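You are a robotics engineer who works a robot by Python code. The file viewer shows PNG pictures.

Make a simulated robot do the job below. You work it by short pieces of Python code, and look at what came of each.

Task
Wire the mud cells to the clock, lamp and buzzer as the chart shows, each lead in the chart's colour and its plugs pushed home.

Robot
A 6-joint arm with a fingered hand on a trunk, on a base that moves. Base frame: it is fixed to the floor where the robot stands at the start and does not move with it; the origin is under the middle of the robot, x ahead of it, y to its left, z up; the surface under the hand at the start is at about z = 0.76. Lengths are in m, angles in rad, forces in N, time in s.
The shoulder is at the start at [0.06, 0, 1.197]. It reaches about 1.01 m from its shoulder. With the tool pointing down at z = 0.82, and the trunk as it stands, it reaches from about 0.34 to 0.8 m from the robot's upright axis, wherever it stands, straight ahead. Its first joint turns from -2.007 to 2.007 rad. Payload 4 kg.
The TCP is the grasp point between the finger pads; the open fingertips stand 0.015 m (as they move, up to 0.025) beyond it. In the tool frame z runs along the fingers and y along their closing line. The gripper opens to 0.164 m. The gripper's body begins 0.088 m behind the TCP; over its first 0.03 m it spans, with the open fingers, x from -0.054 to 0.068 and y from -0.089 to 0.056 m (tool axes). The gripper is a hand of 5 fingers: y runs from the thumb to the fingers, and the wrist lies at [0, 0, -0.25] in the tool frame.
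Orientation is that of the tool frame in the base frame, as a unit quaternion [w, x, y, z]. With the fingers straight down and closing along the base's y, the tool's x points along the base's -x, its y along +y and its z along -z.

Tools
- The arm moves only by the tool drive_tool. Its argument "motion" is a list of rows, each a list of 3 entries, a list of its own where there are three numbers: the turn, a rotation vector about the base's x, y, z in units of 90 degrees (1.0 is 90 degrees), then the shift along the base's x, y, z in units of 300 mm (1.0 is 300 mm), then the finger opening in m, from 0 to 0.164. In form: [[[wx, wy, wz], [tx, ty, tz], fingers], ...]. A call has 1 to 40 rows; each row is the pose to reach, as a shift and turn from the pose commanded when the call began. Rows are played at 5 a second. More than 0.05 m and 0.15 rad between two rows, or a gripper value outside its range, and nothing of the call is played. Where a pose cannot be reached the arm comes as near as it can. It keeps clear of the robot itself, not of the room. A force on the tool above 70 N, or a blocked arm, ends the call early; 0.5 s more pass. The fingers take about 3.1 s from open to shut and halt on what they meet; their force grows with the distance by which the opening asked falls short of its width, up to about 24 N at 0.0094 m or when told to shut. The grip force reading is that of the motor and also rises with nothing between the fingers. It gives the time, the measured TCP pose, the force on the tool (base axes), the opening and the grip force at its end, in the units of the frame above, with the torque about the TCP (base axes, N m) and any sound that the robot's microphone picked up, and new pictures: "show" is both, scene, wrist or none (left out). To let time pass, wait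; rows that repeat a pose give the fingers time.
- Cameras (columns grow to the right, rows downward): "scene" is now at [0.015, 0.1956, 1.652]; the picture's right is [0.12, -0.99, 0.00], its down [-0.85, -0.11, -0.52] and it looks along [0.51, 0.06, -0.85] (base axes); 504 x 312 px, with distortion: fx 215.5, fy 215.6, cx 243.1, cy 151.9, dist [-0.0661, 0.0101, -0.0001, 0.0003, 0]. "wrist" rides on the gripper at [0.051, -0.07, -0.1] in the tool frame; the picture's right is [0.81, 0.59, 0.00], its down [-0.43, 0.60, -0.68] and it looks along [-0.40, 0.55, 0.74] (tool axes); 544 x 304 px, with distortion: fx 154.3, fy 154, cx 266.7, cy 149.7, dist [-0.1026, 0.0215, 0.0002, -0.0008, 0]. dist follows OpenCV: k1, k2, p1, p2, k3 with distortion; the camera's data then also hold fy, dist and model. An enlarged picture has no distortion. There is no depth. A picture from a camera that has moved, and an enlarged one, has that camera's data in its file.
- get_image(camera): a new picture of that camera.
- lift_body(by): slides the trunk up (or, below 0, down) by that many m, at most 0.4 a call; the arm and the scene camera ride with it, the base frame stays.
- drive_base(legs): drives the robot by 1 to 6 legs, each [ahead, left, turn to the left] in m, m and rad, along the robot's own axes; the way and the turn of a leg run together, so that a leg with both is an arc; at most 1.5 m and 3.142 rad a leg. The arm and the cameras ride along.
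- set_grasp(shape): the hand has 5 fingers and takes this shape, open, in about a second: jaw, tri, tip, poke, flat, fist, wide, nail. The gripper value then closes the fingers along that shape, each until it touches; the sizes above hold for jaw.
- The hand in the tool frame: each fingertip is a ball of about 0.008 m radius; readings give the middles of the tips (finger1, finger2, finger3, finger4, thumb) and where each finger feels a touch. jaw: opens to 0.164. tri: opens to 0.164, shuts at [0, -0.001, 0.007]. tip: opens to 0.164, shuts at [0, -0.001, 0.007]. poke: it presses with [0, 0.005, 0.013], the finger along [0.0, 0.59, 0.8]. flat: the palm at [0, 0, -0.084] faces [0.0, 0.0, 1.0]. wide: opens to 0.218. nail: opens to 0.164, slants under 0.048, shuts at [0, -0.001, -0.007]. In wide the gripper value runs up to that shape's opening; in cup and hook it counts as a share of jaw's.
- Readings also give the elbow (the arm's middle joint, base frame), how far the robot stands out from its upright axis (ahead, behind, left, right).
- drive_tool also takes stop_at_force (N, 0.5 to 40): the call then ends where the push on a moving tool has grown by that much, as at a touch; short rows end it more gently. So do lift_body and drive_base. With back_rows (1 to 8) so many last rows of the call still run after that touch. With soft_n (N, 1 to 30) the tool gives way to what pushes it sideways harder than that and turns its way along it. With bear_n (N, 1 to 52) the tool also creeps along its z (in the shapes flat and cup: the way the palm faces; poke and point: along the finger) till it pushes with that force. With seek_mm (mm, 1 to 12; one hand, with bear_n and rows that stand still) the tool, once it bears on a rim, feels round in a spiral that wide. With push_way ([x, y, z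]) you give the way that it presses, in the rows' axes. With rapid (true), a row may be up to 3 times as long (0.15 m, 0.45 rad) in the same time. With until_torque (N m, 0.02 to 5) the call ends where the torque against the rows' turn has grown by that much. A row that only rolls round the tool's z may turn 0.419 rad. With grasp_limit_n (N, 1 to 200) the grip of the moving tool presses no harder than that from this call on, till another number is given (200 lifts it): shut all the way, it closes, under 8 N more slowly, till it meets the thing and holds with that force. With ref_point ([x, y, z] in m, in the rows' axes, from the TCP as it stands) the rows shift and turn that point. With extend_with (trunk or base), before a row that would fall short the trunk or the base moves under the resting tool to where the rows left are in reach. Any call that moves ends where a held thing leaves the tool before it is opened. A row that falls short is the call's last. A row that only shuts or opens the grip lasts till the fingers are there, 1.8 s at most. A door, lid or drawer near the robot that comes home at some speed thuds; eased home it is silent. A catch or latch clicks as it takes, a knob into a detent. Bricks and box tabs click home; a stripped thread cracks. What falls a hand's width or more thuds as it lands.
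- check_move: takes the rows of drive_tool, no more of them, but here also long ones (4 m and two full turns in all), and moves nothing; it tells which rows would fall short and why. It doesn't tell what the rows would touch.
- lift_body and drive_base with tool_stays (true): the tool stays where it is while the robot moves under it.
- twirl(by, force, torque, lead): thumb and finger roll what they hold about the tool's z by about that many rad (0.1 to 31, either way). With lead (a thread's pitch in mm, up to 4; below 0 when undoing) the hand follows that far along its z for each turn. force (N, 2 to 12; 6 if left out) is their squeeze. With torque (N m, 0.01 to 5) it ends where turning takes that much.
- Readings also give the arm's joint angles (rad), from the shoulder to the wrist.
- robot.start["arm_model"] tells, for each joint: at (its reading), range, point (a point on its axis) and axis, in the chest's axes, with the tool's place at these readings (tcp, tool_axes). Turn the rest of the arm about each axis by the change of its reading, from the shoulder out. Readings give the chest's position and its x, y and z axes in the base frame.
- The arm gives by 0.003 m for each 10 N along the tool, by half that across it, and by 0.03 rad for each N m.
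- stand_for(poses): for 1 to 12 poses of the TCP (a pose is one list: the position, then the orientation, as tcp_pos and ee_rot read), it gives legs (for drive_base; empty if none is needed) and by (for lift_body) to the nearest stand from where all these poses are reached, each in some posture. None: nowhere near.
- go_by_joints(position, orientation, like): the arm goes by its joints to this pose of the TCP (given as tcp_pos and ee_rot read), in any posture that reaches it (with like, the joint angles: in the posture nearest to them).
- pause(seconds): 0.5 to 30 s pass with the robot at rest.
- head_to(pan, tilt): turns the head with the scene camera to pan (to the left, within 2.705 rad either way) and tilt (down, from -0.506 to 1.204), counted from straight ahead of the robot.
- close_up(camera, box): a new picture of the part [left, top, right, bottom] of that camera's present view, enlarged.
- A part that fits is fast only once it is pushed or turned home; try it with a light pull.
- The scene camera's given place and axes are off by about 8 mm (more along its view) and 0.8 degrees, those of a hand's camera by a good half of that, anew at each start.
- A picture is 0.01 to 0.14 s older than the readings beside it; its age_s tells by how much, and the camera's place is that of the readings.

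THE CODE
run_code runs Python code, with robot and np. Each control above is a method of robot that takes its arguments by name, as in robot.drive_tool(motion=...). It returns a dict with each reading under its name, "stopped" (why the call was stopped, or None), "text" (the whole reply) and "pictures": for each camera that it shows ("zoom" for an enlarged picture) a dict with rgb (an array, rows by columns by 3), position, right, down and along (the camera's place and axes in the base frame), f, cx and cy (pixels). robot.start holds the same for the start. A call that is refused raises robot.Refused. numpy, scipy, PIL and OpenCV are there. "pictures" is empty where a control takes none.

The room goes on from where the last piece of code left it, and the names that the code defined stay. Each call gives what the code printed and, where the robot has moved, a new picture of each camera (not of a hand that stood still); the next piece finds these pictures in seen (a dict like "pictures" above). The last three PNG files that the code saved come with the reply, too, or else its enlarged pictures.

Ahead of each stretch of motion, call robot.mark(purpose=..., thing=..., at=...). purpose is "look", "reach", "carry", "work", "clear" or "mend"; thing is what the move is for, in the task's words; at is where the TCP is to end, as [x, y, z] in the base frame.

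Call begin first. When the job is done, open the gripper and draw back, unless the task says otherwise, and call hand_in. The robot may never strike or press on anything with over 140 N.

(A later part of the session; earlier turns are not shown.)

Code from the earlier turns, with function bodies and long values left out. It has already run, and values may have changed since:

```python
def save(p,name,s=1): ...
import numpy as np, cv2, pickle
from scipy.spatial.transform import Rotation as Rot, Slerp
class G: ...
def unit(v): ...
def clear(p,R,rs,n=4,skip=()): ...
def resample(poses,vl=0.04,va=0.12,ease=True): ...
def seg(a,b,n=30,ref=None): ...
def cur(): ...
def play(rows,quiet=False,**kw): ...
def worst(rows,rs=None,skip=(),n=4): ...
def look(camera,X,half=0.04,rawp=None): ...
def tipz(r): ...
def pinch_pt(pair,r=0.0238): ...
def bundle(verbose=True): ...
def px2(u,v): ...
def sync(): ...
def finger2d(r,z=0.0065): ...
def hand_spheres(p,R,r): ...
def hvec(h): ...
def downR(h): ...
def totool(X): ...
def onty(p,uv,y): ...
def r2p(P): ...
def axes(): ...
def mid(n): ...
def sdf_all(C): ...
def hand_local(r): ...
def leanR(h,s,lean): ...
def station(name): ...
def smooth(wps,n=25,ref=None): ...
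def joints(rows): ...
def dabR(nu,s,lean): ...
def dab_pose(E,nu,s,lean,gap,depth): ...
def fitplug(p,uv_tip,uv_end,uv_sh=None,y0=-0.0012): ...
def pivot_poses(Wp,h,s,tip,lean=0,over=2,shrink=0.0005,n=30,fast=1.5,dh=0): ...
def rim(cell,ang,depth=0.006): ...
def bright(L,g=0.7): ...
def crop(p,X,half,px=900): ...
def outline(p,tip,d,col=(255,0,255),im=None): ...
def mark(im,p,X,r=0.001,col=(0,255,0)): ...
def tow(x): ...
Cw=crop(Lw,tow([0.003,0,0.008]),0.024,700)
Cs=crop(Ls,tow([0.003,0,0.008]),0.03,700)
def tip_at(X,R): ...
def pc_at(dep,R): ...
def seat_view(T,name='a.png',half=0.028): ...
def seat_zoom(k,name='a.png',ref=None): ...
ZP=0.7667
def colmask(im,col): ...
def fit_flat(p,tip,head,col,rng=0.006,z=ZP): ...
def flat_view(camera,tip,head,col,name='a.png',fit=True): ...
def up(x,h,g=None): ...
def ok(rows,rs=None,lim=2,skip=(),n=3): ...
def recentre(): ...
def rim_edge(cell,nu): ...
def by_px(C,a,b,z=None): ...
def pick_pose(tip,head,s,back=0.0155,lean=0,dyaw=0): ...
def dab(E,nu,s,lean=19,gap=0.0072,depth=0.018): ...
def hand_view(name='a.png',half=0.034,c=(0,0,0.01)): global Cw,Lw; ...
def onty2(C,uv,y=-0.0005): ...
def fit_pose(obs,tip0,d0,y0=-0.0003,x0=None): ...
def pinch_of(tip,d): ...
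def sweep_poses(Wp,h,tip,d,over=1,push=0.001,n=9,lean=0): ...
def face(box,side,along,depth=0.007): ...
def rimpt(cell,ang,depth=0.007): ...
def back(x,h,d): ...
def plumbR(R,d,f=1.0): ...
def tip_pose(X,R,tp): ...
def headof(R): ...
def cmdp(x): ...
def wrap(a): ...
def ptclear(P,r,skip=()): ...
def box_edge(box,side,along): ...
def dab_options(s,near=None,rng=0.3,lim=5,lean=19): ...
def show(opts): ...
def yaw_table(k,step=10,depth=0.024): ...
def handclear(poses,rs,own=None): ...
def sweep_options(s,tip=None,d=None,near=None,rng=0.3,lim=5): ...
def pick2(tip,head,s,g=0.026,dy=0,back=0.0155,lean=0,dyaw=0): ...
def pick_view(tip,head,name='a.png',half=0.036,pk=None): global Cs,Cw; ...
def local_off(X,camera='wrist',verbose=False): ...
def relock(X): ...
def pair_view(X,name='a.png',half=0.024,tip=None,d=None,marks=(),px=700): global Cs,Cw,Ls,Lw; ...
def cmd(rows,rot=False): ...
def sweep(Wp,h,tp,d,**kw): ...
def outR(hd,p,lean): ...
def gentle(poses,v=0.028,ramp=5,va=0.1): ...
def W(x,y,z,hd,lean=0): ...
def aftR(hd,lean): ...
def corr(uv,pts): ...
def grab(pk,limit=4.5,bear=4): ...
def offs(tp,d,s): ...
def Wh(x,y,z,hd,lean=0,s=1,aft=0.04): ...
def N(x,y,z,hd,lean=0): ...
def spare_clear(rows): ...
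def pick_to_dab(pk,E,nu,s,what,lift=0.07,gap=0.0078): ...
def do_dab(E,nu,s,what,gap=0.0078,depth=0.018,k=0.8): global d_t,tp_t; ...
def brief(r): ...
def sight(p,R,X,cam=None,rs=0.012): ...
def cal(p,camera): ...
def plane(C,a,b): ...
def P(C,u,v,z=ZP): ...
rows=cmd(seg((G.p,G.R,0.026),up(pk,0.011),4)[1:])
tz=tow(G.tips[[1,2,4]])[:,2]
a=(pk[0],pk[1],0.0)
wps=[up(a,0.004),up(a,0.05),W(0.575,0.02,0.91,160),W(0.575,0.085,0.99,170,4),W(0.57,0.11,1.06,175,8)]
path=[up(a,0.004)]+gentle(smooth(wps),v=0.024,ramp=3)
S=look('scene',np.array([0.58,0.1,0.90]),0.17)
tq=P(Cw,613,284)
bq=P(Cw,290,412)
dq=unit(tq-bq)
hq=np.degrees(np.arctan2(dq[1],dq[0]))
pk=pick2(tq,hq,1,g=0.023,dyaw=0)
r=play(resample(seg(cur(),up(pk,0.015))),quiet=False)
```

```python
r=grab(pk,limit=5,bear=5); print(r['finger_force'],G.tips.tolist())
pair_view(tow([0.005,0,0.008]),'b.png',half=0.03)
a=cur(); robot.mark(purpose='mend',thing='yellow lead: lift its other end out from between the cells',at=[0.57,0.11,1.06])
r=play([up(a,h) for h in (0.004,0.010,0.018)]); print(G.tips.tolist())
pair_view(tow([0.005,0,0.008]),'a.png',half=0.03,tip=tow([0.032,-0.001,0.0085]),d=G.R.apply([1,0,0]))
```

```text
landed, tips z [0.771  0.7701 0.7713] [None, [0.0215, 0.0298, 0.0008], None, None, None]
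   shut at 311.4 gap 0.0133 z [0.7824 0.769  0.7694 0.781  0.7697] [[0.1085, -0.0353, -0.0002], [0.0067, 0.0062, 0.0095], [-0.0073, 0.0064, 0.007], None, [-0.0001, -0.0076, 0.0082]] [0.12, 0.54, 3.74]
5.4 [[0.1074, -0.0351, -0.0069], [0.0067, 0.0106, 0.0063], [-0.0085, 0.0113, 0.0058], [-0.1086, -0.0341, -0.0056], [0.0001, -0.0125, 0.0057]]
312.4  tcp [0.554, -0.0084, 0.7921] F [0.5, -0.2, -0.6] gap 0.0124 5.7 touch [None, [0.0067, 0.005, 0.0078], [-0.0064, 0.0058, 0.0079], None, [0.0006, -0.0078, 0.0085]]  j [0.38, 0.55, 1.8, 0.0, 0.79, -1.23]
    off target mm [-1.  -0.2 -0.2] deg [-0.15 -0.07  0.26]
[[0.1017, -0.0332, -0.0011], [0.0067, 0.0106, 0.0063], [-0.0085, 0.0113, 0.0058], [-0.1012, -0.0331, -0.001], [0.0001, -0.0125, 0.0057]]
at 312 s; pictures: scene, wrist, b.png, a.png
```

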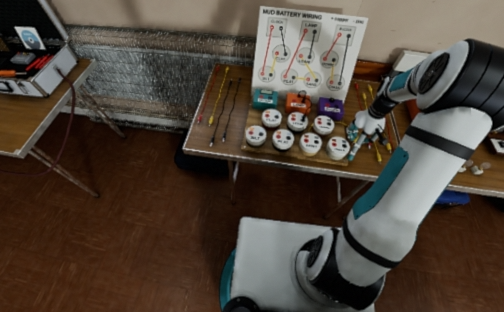

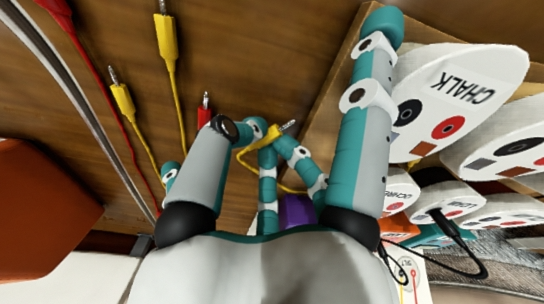

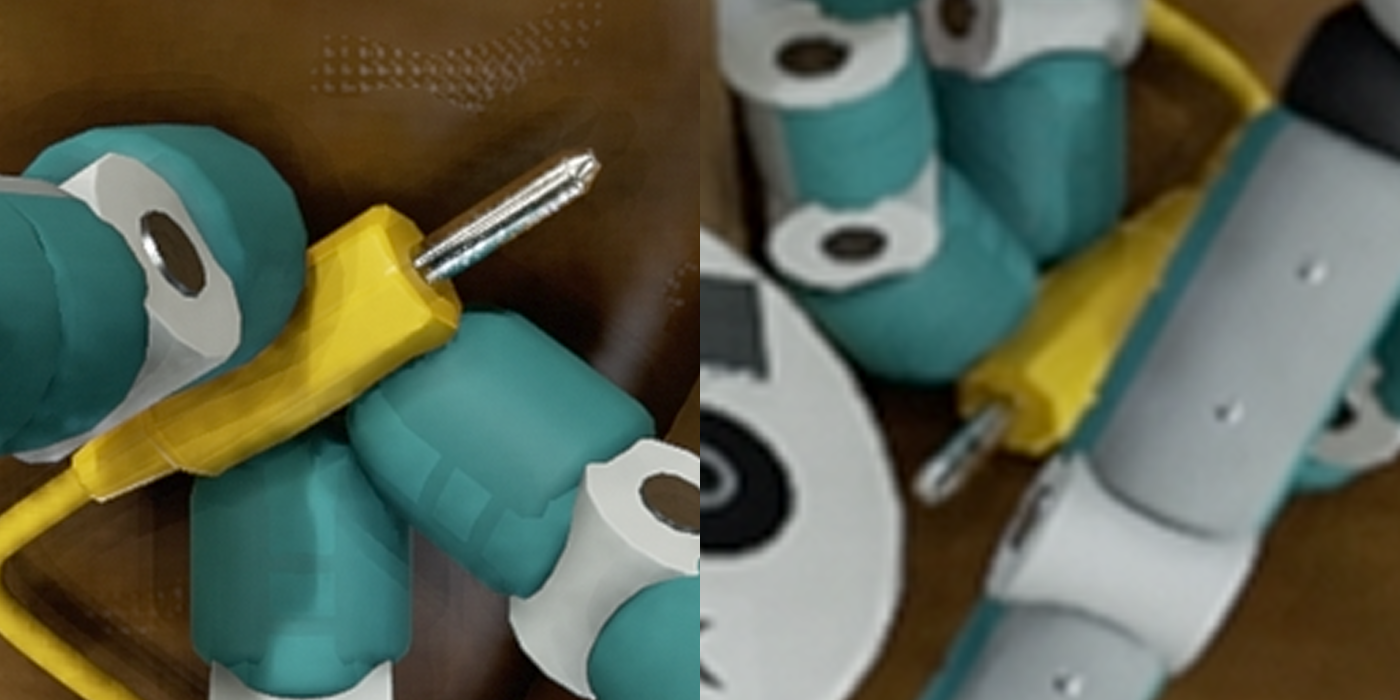

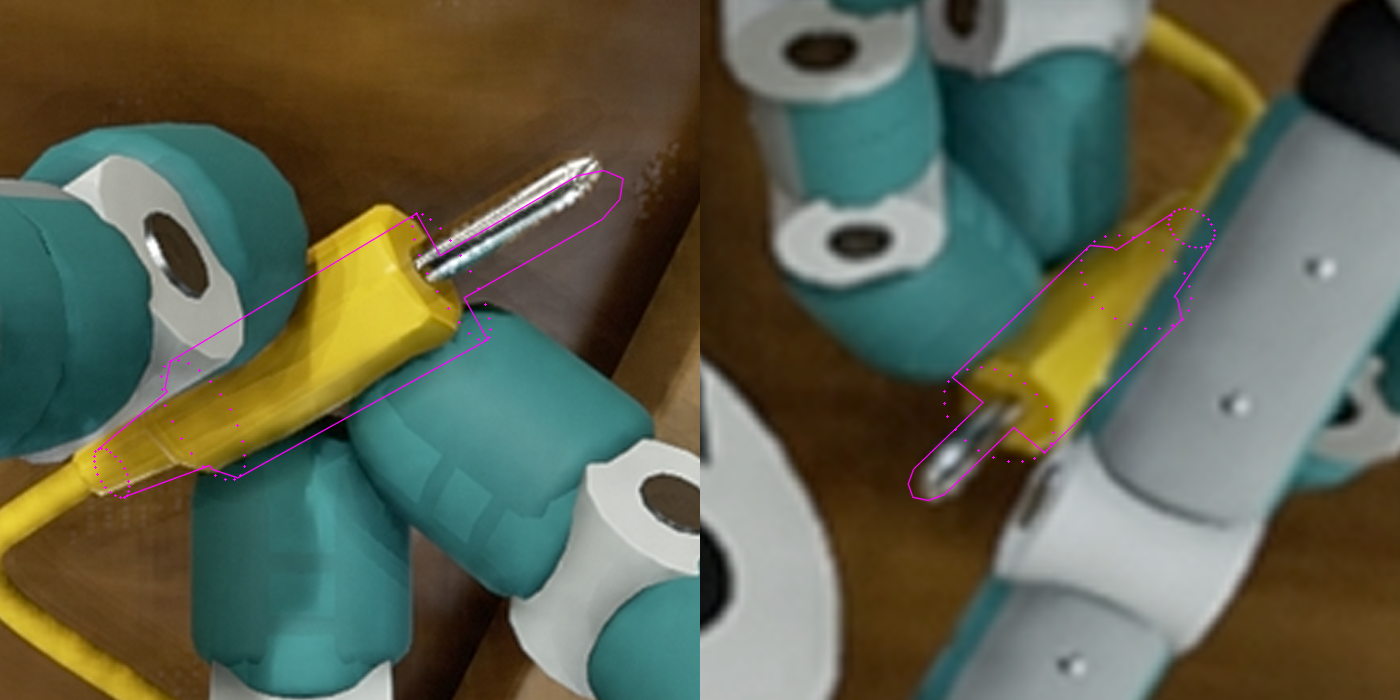

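```python
a=cur(); G.spare='in'
wps=[a,(a[0]+[0.005,-0.004,0.05],downR(146),0.0),W(0.575,0.02,0.91,160),W(0.575,0.085,0.99,170,4),W(0.57,0.11,1.05,175,8)]
path=gentle(smooth(wps),v=0.024,ramp=3)
print(joints(path),worst(path[1:],rs=0.012))
r=play(path); print(G.tips.tolist())
def wide(X,half=0.2,name='a.png'):
    global Sw
    X=np.array(X,float); Sw=crop(bright(look('scene',X,half),0.8),X,half,1000); save(Sw['rgb'],name)
wide([0.58,0.1,0.90])
```

```text
{'err': 0.0, 'step': [0.03, 0.04, 0.02, 0.0, 0.05, 0.06], 'j6': (np.float64(0.8), np.float64(1.17)), 'j7': (np.float64(-1.64), np.float64(-1.24)), 'end': [0.16, 0.12, 1.71, 0.0, 1.17, -1.64]} [(10.9, 'CHALK', 'spare0', 0), (20.8, 'board', 'spare0', 0), (31.7, 'table', 'tip1', 0), (54.7, 'OCHRE', 'fin1', 0)]
314.5 STOP stopped in row 9: the held thing left the tool; the commanded pose is  tcp [0.573, 0.0237, 0.9136] F [0.6, -0.2, -0.6] gap 0.0025 0.2 touch None  j [0.31, 0.38, 1.72, -0.0, 1.04, -1.54]
    off target mm [   3.   -86.3 -136.4] deg [  1.78   7.29 -14.92]
[[0.1087, -0.0362, -0.0079], [0.0064, 0.008, 0.0067], [-0.007, 0.0086, 0.0068], [-0.1074, -0.0351, -0.0061], [0.0002, -0.0088, 0.0071]]
at 314 s; pictures: scene, wrist, a.png
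```

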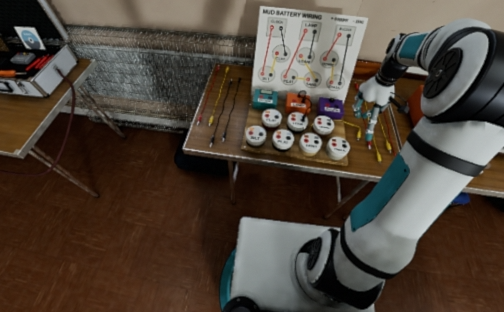

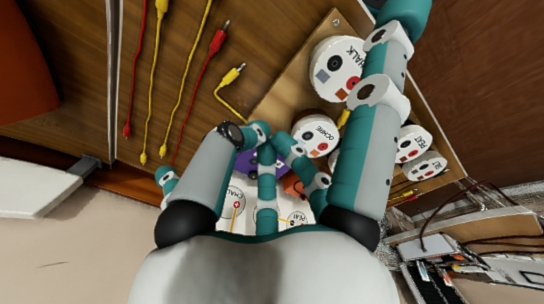

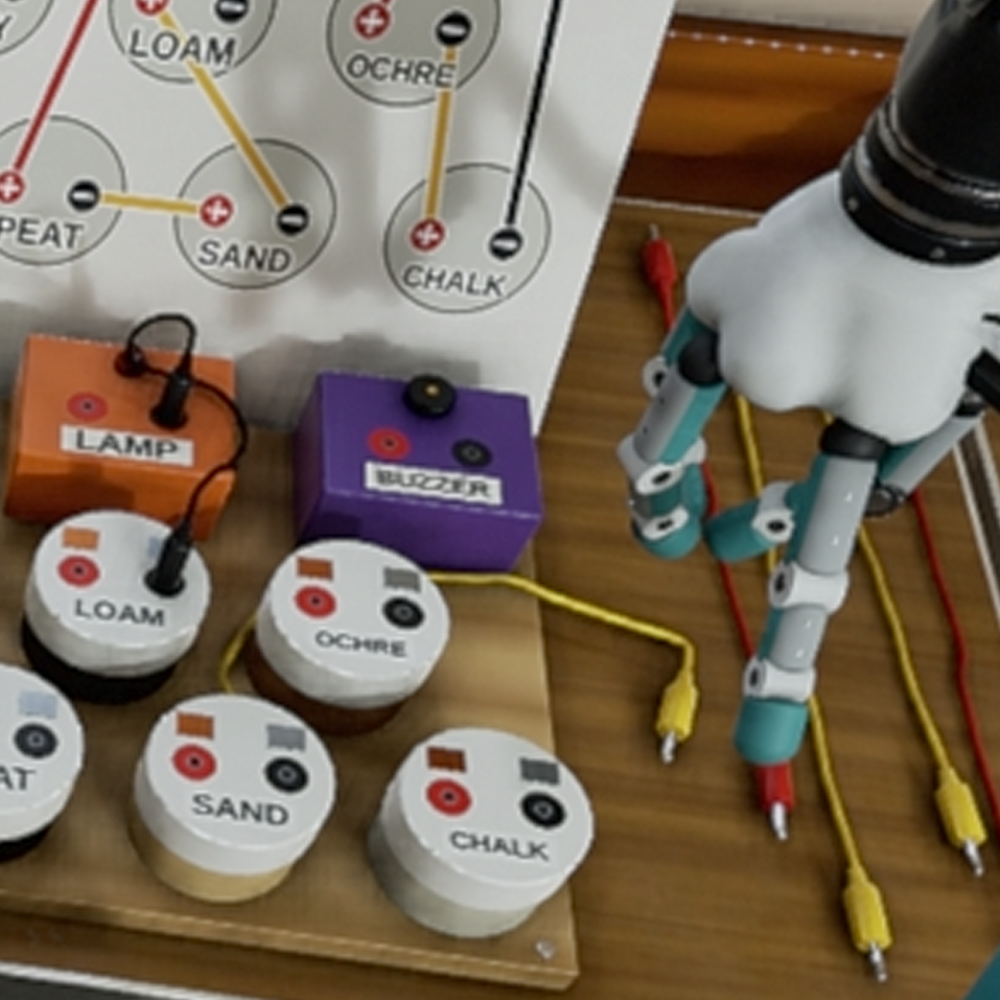

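```python
pair_view(np.array([0.56,0.155,0.78]),'a.png',half=0.06)
pair_view(np.array([0.60,0.03,0.775]),'b.png',half=0.08)
```

```text
at 314 s; pictures: a.png, b.png
```

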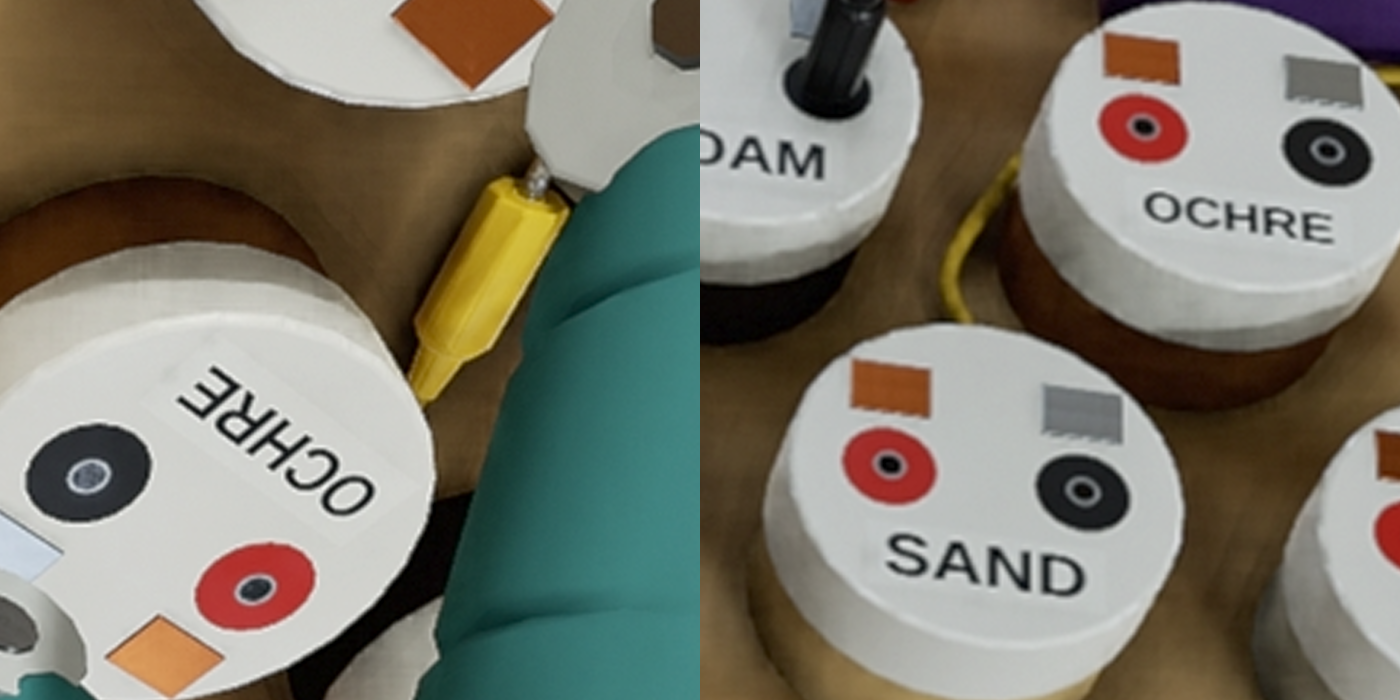

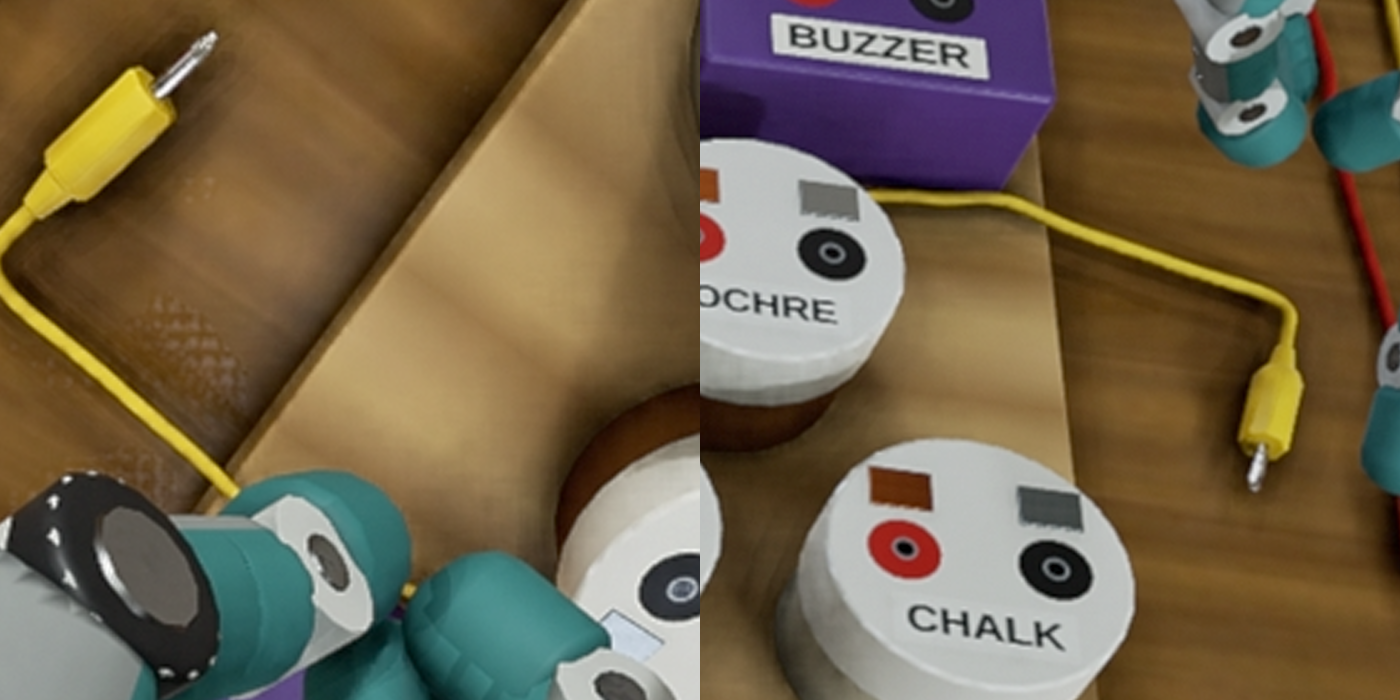

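```python
tq=P(Cw,214,34); bq=P(Cw,28,212); dq=unit(tq-bq); hq=np.degrees(np.arctan2(dq[1],dq[0])); print(tq,bq,hq,np.linalg.norm(tq-bq))
CORD=np.array([P(Cs,u-700,v,z) for u,v,z in ((1290,310,0.765),(1045,220,0.776),(1000,203,0.776),(875,196,0.776))]); print(CORD)
G.spare='out'
pk=pick2(tq,hq,1,g=0.026,dyaw=0); print(pk[0],clear(pk[0],pk[1],0.021,4,skip=('table',)))
robot.mark(purpose='mend',thing='yellow lead: grip its plug again',at=[float(v) for v in pk[0]])
path=resample(smooth([cur(),up(pk,0.07),up(pk,0.016)]))
if ok(path): r=play(path); pick_view(tq,hq,pk=pk,half=0.034)
```

```text
[ 0.5629 -0.0261  0.7667] [ 0.6161 -0.0436  0.7667] 161.84408777388677 0.05595889995666795
[[ 0.6325 -0.0467  0.765 ]
 [ 0.648   0.0261  0.776 ]
 [ 0.6529  0.0385  0.776 ]
 [ 0.6508  0.0748  0.776 ]]
[ 0.5932 -0.0348  0.7753] [(21.8, 'board', 'fin1'), (40.1, 'BUZZER', 'fin2'), (63.2, 'CHALK', 'fin1'), (68.2, 'OCHRE', 'fin1')]
6 rows [(15.8, 'table', 'tip1', 5), (29.6, 'board', 'fin1', 5), (40.6, 'BUZZER', 'fin2', 5)] {'err': 0.0, 'step': [0.03, 0.07, 0.04, 0.0, 0.05, 0.04], 'j6': (0.87, 1.03), 'j7': (-1.65, -1.55), 'end': [0.4, 0.65, 1.62, -0.0, 0.87, -1.65]}
316.2  tcp [0.5927, -0.0347, 0.7927] F [0.7, -0.2, -0.5] gap 0.0275 0.1 touch None  j [0.4, 0.65, 1.63, 0.01, 0.86, -1.66]
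    off target mm [-0.5  0.1  1.4] deg [ 0.21 -0.15 -0.03]
at 316 s; pictures: scene, wrist, a.png
```

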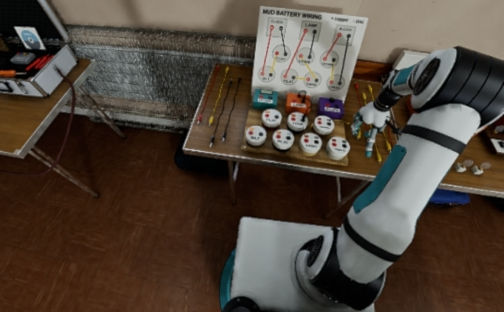

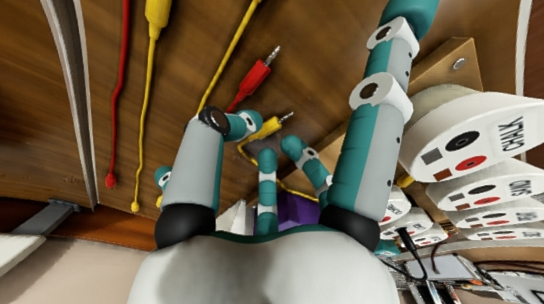

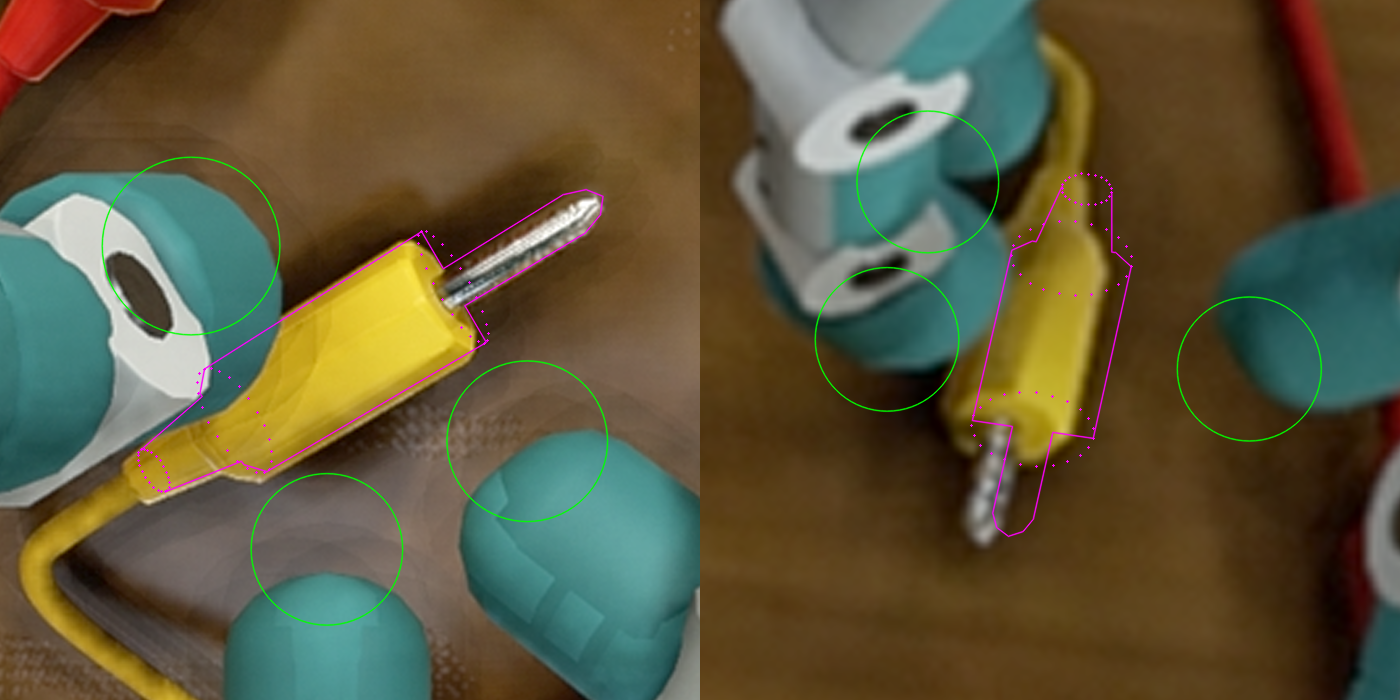

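```python
def firm(r,lim=4.2):
    if r['finger_force']<lim:
        r=play([(G.cpos,G.cRt,0.0)]*2,quiet=True); print('   waited, force',r['finger_force'],'gap',r['finger_gap'])
    return r
pk=pick2(tq-dq*0.001,hq,1,g=0.026,dyaw=0)
r=firm(grab(pk,limit=5,bear=5)); print(r['finger_force'],G.tips.tolist()); tz=tow(G.tips[[1,2,4]])[:,2]
if 0.011<r['finger_gap']<0.015 and tz.max()<0.7712:
    a=cur(); robot.mark(purpose='mend',thing='yellow lead: peel its cord up from between the cells',at=[0.585,0.15,0.955])
    wps=[up(a,0.010),(a[0]+[0.003,0.012,0.05],downR(166),0.0),W(0.603,0.03,0.858,172),W(0.605,0.085,0.882,176),W(0.60,0.125,0.915,178),W(0.588,0.15,0.95,180)]
    path=[up(a,0.004),up(a,0.010)]+gentle(smooth(wps),v=0.02,ramp=2); G.spare='in'
    print(joints(path),worst(path[2:],rs=0.012))
    r=play(path); print(G.tips.tolist())
wide([0.59,0.13,0.86],0.15); pair_view(tow([0.0,0,0.008]),'b.png',half=0.04,tip=tow([0.032,-0.001,0.0085]),d=G.R.apply([1,0,0]))
```

```text
landed, tips z [0.7689 0.7701 0.768 ] [None, [0.0138, 0.0145, 0.0157], None, None, [0.001, -0.0217, 0.0163]]
   shut at 318.8 gap 0.0084 z [0.7858 0.7688 0.769  0.7831 0.7695] [None, [0.009, 0.0047, 0.009], [-0.0081, 0.0084, 0.0142], None, [0.0006, -0.0112, 0.0116]] [-0.22, 0.1, 5.03]
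4.8 [[0.112, -0.0373, -0.0097], [0.0079, 0.0114, 0.0078], [-0.0074, 0.0123, 0.0077], [-0.1081, -0.0348, -0.0063], [0.0005, -0.0143, 0.007]]
at 319 s; pictures: scene, wrist, a.png, b.png
```

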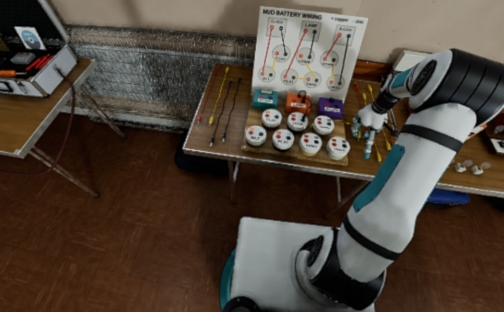

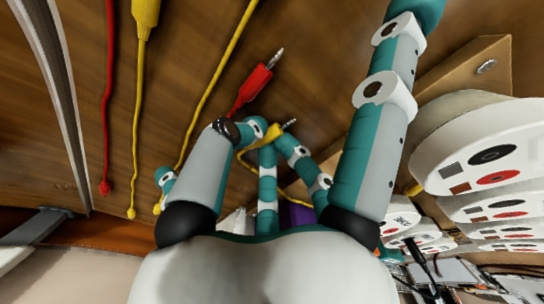

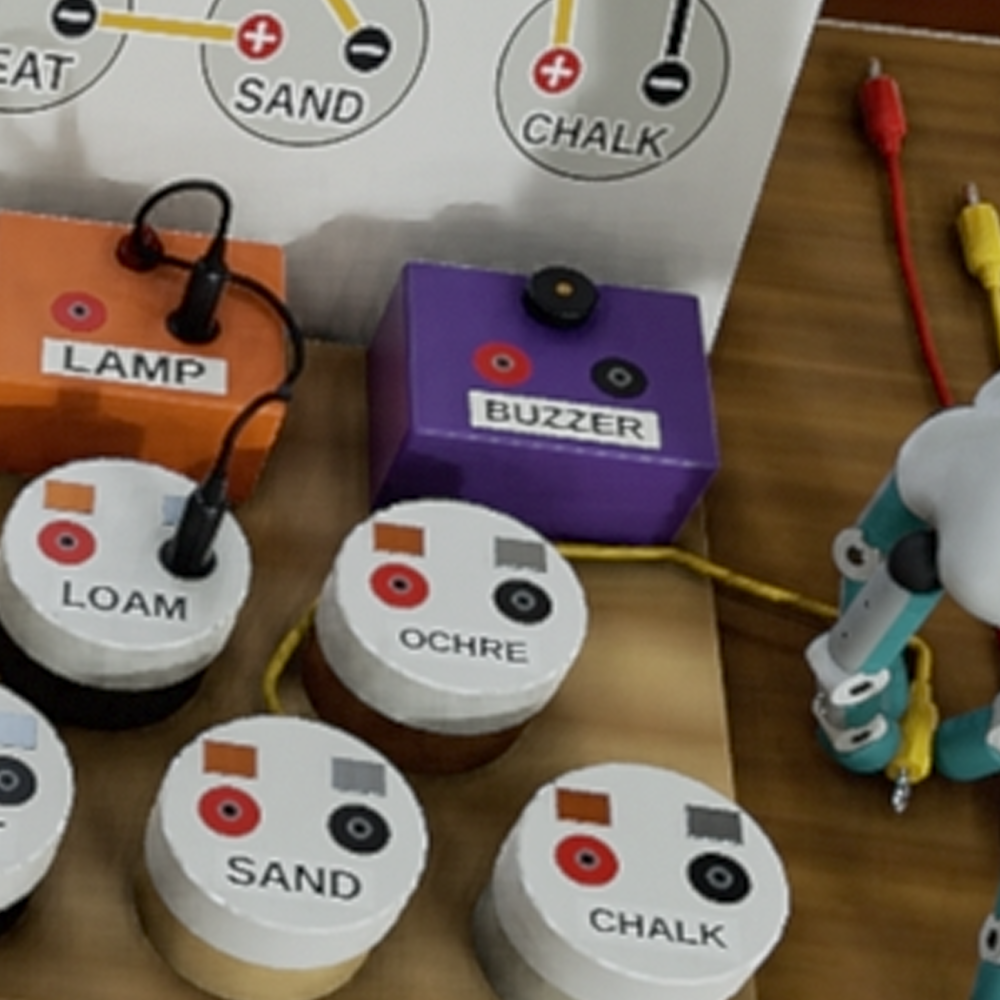

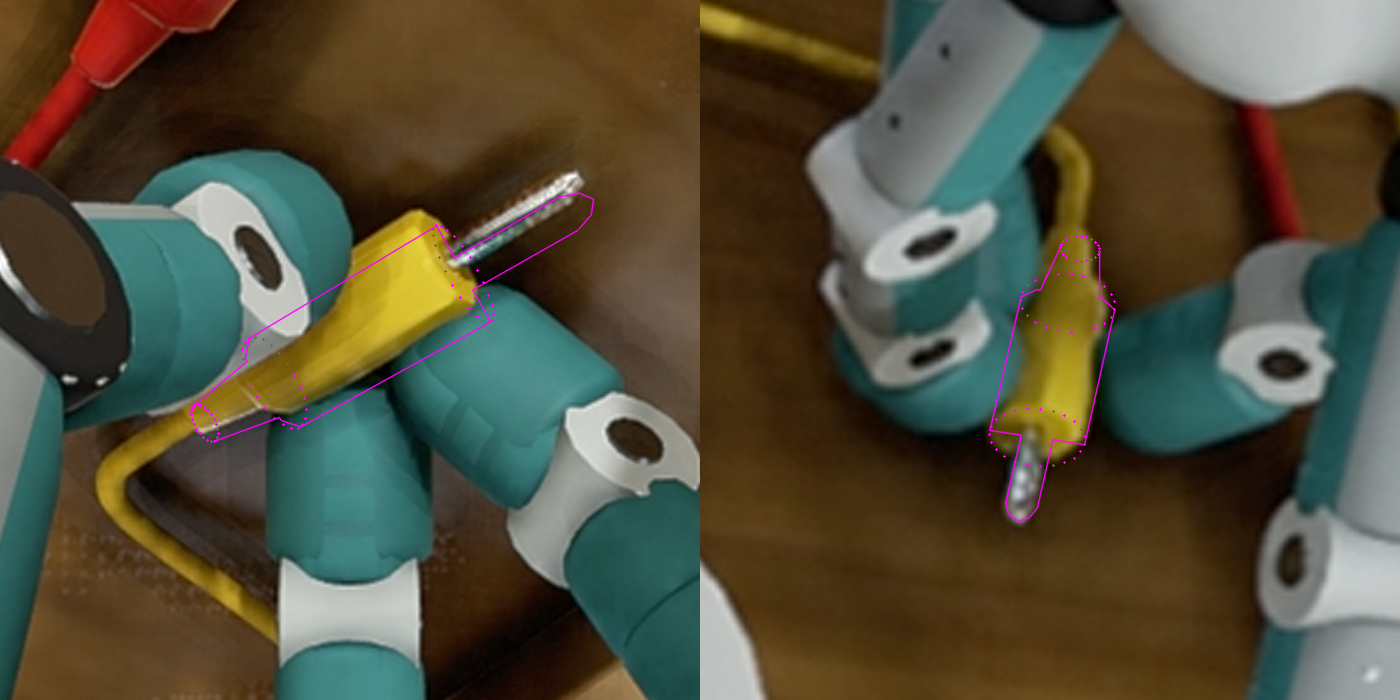

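```python
a=cur(); r=play([up(a,h) for h in (0.001,0.0016,0.0022,0.003)]); print(G.tips.tolist(),tow(G.tips[[1,2,4]])[:,2])
pair_view(tow([0.0,0,0.008]),'b.png',half=0.03,tip=tow([0.032,-0.001,0.0085]),d=G.R.apply([1,0,0]))
```

```text
320.0  tcp [0.5936, -0.0356, 0.7766] F [0.0, -0.5, 0.1] gap 0.0121 4.8 touch [None, [0.0068, 0.0042, 0.0081], [-0.007, 0.0059, 0.0067], None, [-0.0003, -0.008, 0.0079]]  j [0.4, 0.68, 1.62, 0.01, 0.84, -1.66]
    off target mm [-1.1 -0.4 -2. ] deg [ 0.19 -0.26 -0.03]
[[0.0941, -0.0312, 0.0041], [0.0059, 0.0106, 0.0062], [-0.0077, 0.0109, 0.0056], [-0.0976, -0.0323, 0.001], [0.0, -0.0141, 0.006]] [0.7704 0.7711 0.7705]
at 320 s; pictures: scene, wrist, b.png
```

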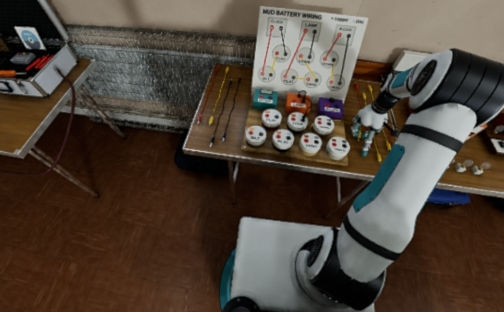

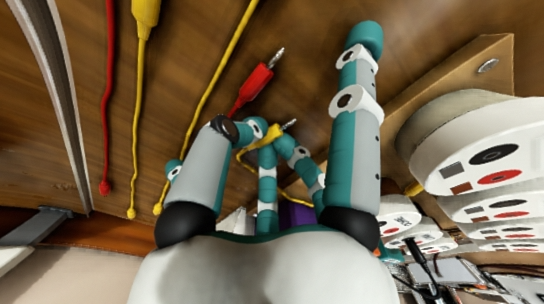

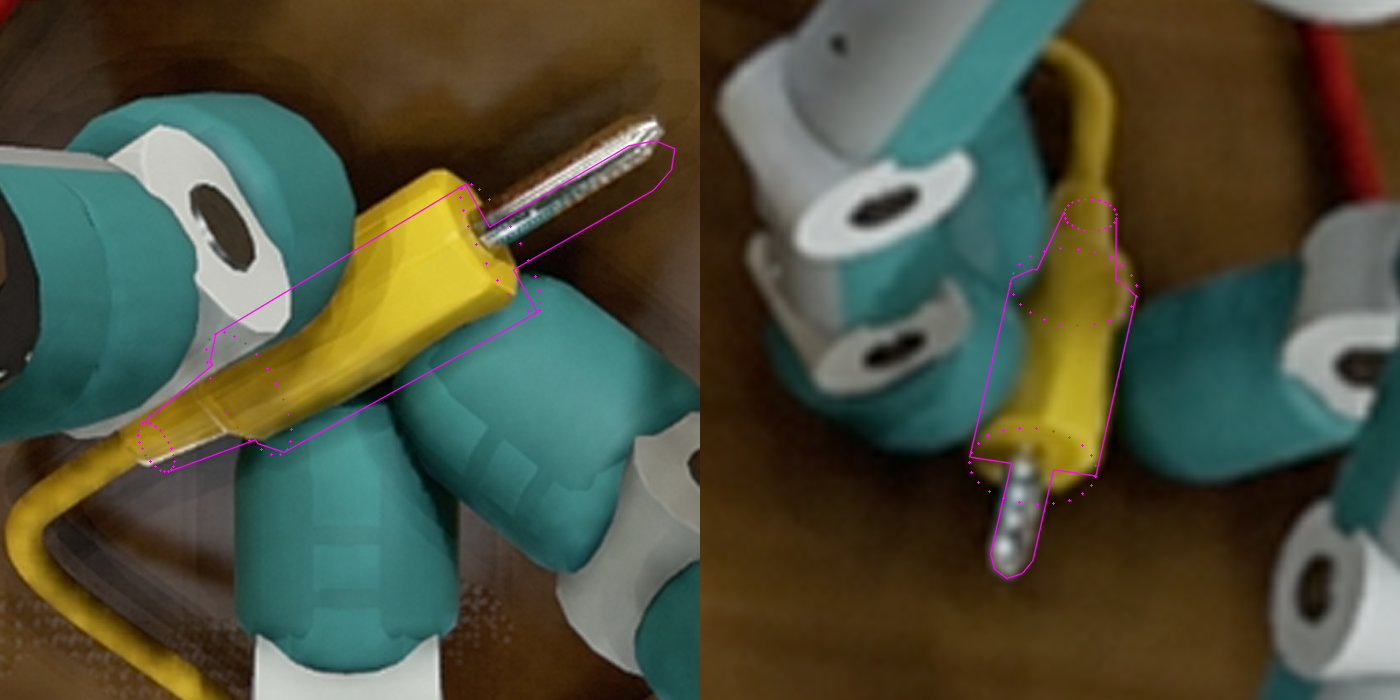

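```python
a=cur(); robot.mark(purpose='mend',thing='yellow lead: peel its cord up from between the cells',at=[0.585,0.15,0.955])
wps=[up(a,0.005),(a[0]+[0.003,0.012,0.05],downR(166),0.0),W(0.607,0.03,0.858,172),W(0.61,0.085,0.882,176),W(0.603,0.125,0.915,178),W(0.59,0.15,0.95,180)]
path=[up(a,0.005)]+gentle(smooth(wps),v=0.02,ramp=2); G.spare='in'
print(joints(path),worst(path[2:],rs=0.012))
r=play(path); print(G.tips.tolist())
wide([0.59,0.13,0.86],0.15); pair_view(tow([0.0,0,0.008]),'b.png',half=0.04,tip=tow([0.032,-0.001,0.0085]),d=G.R.apply([1,0,0]))
```

```text
{'err': 0.0, 'step': [0.03, 0.03, 0.01, 0.01, 0.03, 0.02], 'j6': (np.float64(0.86), np.float64(1.13)), 'j7': (np.float64(-1.71), np.float64(-1.65)), 'end': [0.08, 0.33, 1.69, -0.0, 1.13, -1.65]} [(26.2, 'table', 'tip1', 0), (34.6, 'CHALK', 'spare0', 5), (35.1, 'BUZZER', 'tip2', 4), (38.9, 'board', 'fin1', 0)]
322.9 STOP stopped in row 13: the held thing left the tool; the commanded pose is tcp [0.6087, 0.082, 0.88] F [-0.3, -0.2, -0.1] gap 0.0015 0.1 touch None  j [0.2, 0.47, 1.66, 0.0, 1.01, -1.7]
    off target mm [ 18.7 -68.  -70. ] deg [ 0.34  0.11 -4.13]
[[0.1077, -0.0353, -0.0063], [0.0051, 0.0071, 0.0074], [-0.0069, 0.0075, 0.0071], [-0.1113, -0.0357, -0.009], [-0.0001, -0.0083, 0.0072]]
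at 323 s; pictures: scene, wrist, a.png, b.png
```

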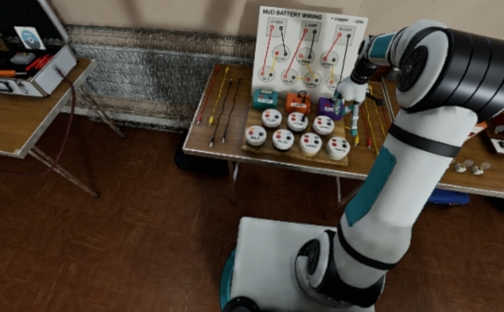

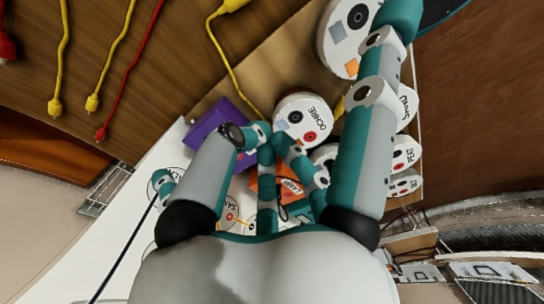

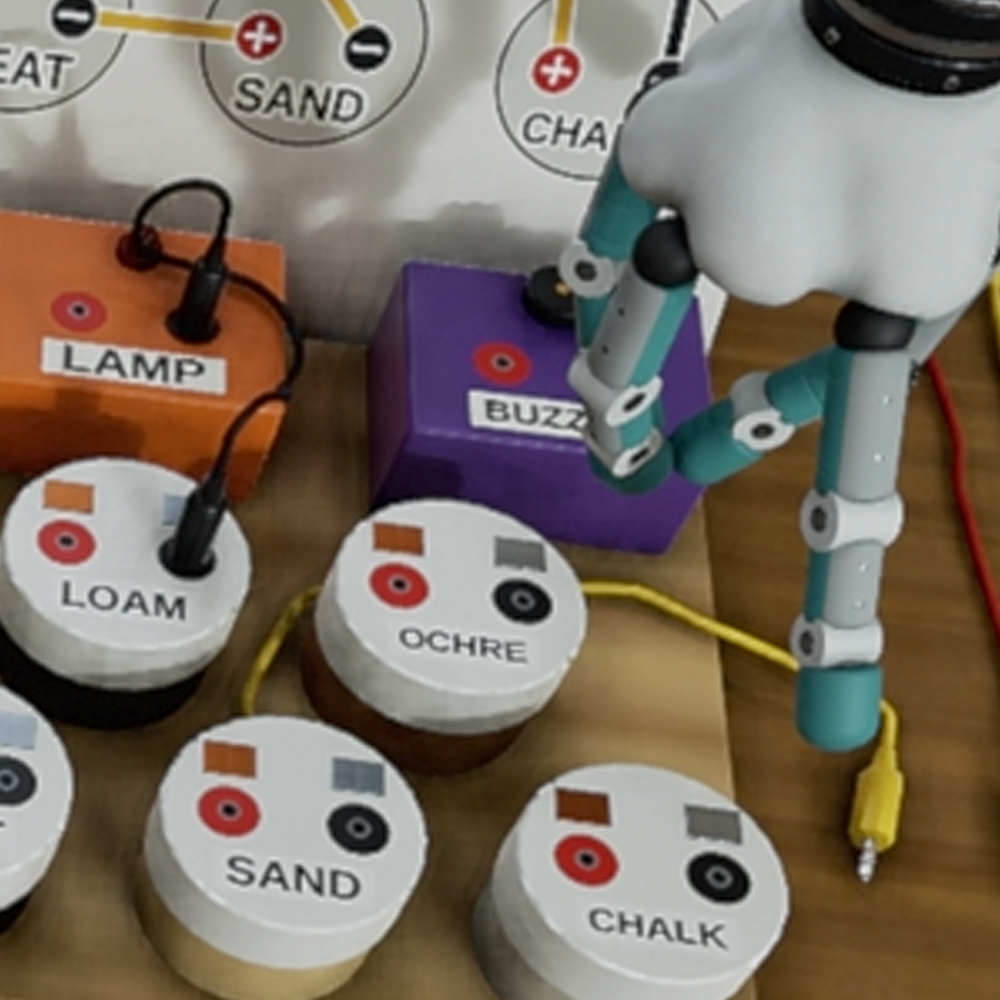

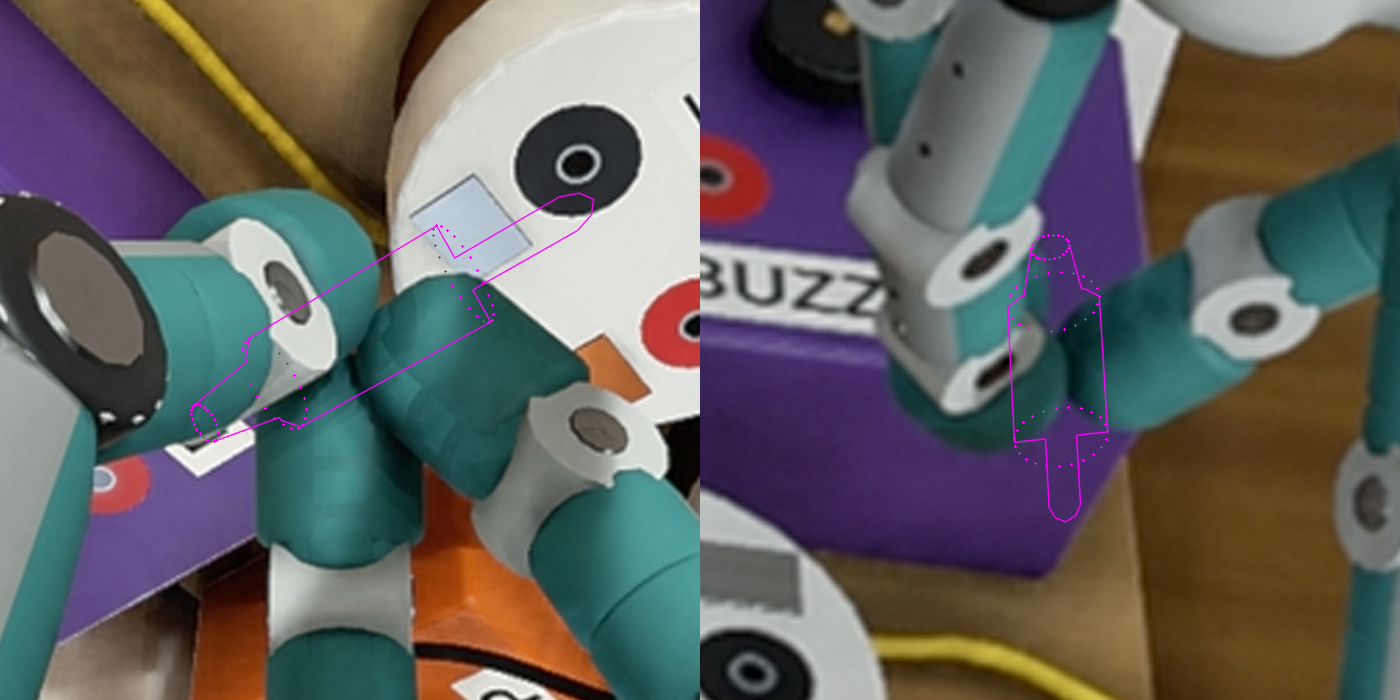

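```python
pair_view(np.array([0.58,-0.02,ZP]),'a.png',half=0.05)
```

```text
at 323 s; pictures: a.png
```

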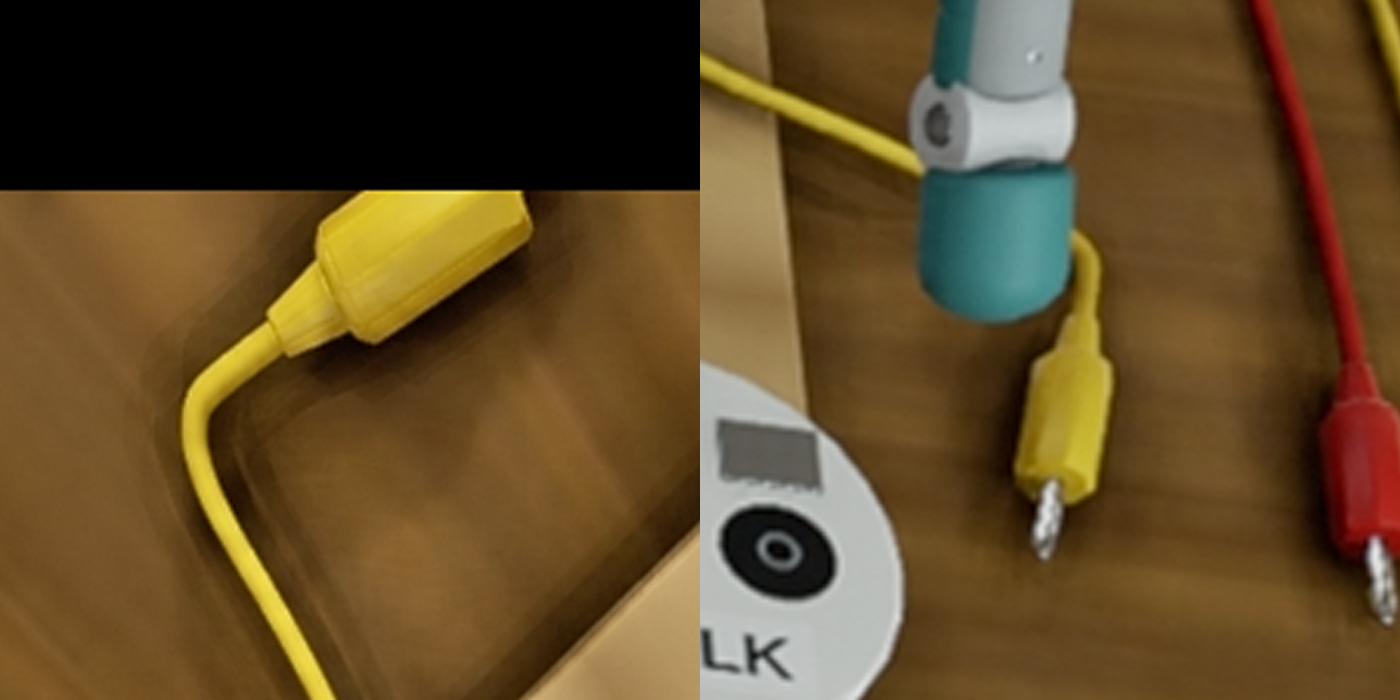

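```python
tq=P(Cs,1043-700,557); bq=P(Cs,1083-700,315); dq=unit(tq-bq); hq=np.degrees(np.arctan2(dq[1],dq[0])); print(tq,bq,hq,np.linalg.norm(tq-bq),P(Cw,278,338))
tq=P(Cw,278,338)+dq*0.054
G.spare='out'
pk=pick2(tq,hq,1,g=0.026,dyaw=0)
def arcpath(a,th=50,n=20,ay=0.18,az=0.776):
    out=[]
    for t in np.radians(np.linspace(0,th,n)):
        Rr=Rot.from_rotvec([-t,0,0]); o=np.array([0,ay,az]); out.append((o+Rr.apply(a[0]-o),Rr*a[1],0.0))
    return out
ap=arcpath((pk[0],pk[1],0)); e=ap[-1]; print(e[0],e[1].apply([0,0,1]))
top=(np.array([0.53,0.135,1.15]),Rot.from_rotvec([0,-0.2,0])*Rot.from_rotvec([0.1,0,0])*e[1],0.0)
mid1=(np.array([0.545,0.11,1.02]),e[1],0.0)
pp=gentle(ap+smooth([e,mid1,top]),v=0.02,ramp=2); G.spare='in'; print(joints(pp),worst(pp[3:],rs=0.012))
robot.mark(purpose='mend',thing='yellow lead: grip its plug again',at=[float(v) for v in pk[0]])
G.spare='out'; c=cur()
path=resample(smooth([c,(np.array([0.585,0.01,0.872]),downR(170),0.026),up(pk,0.05),up(pk,0.016)]))
if ok(path): r=play(path); pick_view(tq,hq,pk=pk,half=0.034)
```

```text
[ 0.5344 -0.012   0.7667] [ 0.5887 -0.0271  0.7667] 164.47405153152778 0.056380654578494054 [ 0.5868 -0.0274  0.7667]
[0.5655 0.0508 0.9289] [-0.     -0.766  -0.6428]
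{'err': 0.0483, 'step': [0.19, 0.12, 0.1, 0.14, 0.23, 0.14], 'j6': (np.float64(0.78), np.float64(1.41)), 'j7': (np.float64(-1.66), np.float64(-0.67)), 'end': [-0.25, -0.01, 1.8, -0.8, 1.41, -0.82]} [(41.1, 'CHALK', 'fin1', 0), (50.1, 'board', 'tip1', 0), (55.3, 'table', 'tip1', 0), (56.9, 'BUZZER', 'fin2', 0)]
7 rows [(15.8, 'table', 'tip1', 6), (20.6, 'board', 'tip1', 6), (32.1, 'CHALK', 'fin1', 6)] {'err': 0.0, 'step': [0.05, 0.04, 0.03, 0.0, 0.06, 0.02], 'j6': (0.82, 1.01), 'j7': (-1.72, -1.69), 'end': [0.4, 0.58, 1.74, -0.0, 0.82, -1.69]}
324.8  tcp [0.5646, -0.0185, 0.7913] F [1.2, 0.1, -0.2] gap 0.0256 0.0 touch None  j [0.4, 0.57, 1.76, 0.0, 0.81, -1.69]
    off target mm [-0.9  1.7  0. ] deg [-0.03 -0.23 -0.1 ]
at 325 s; pictures: scene, wrist, a.png
```

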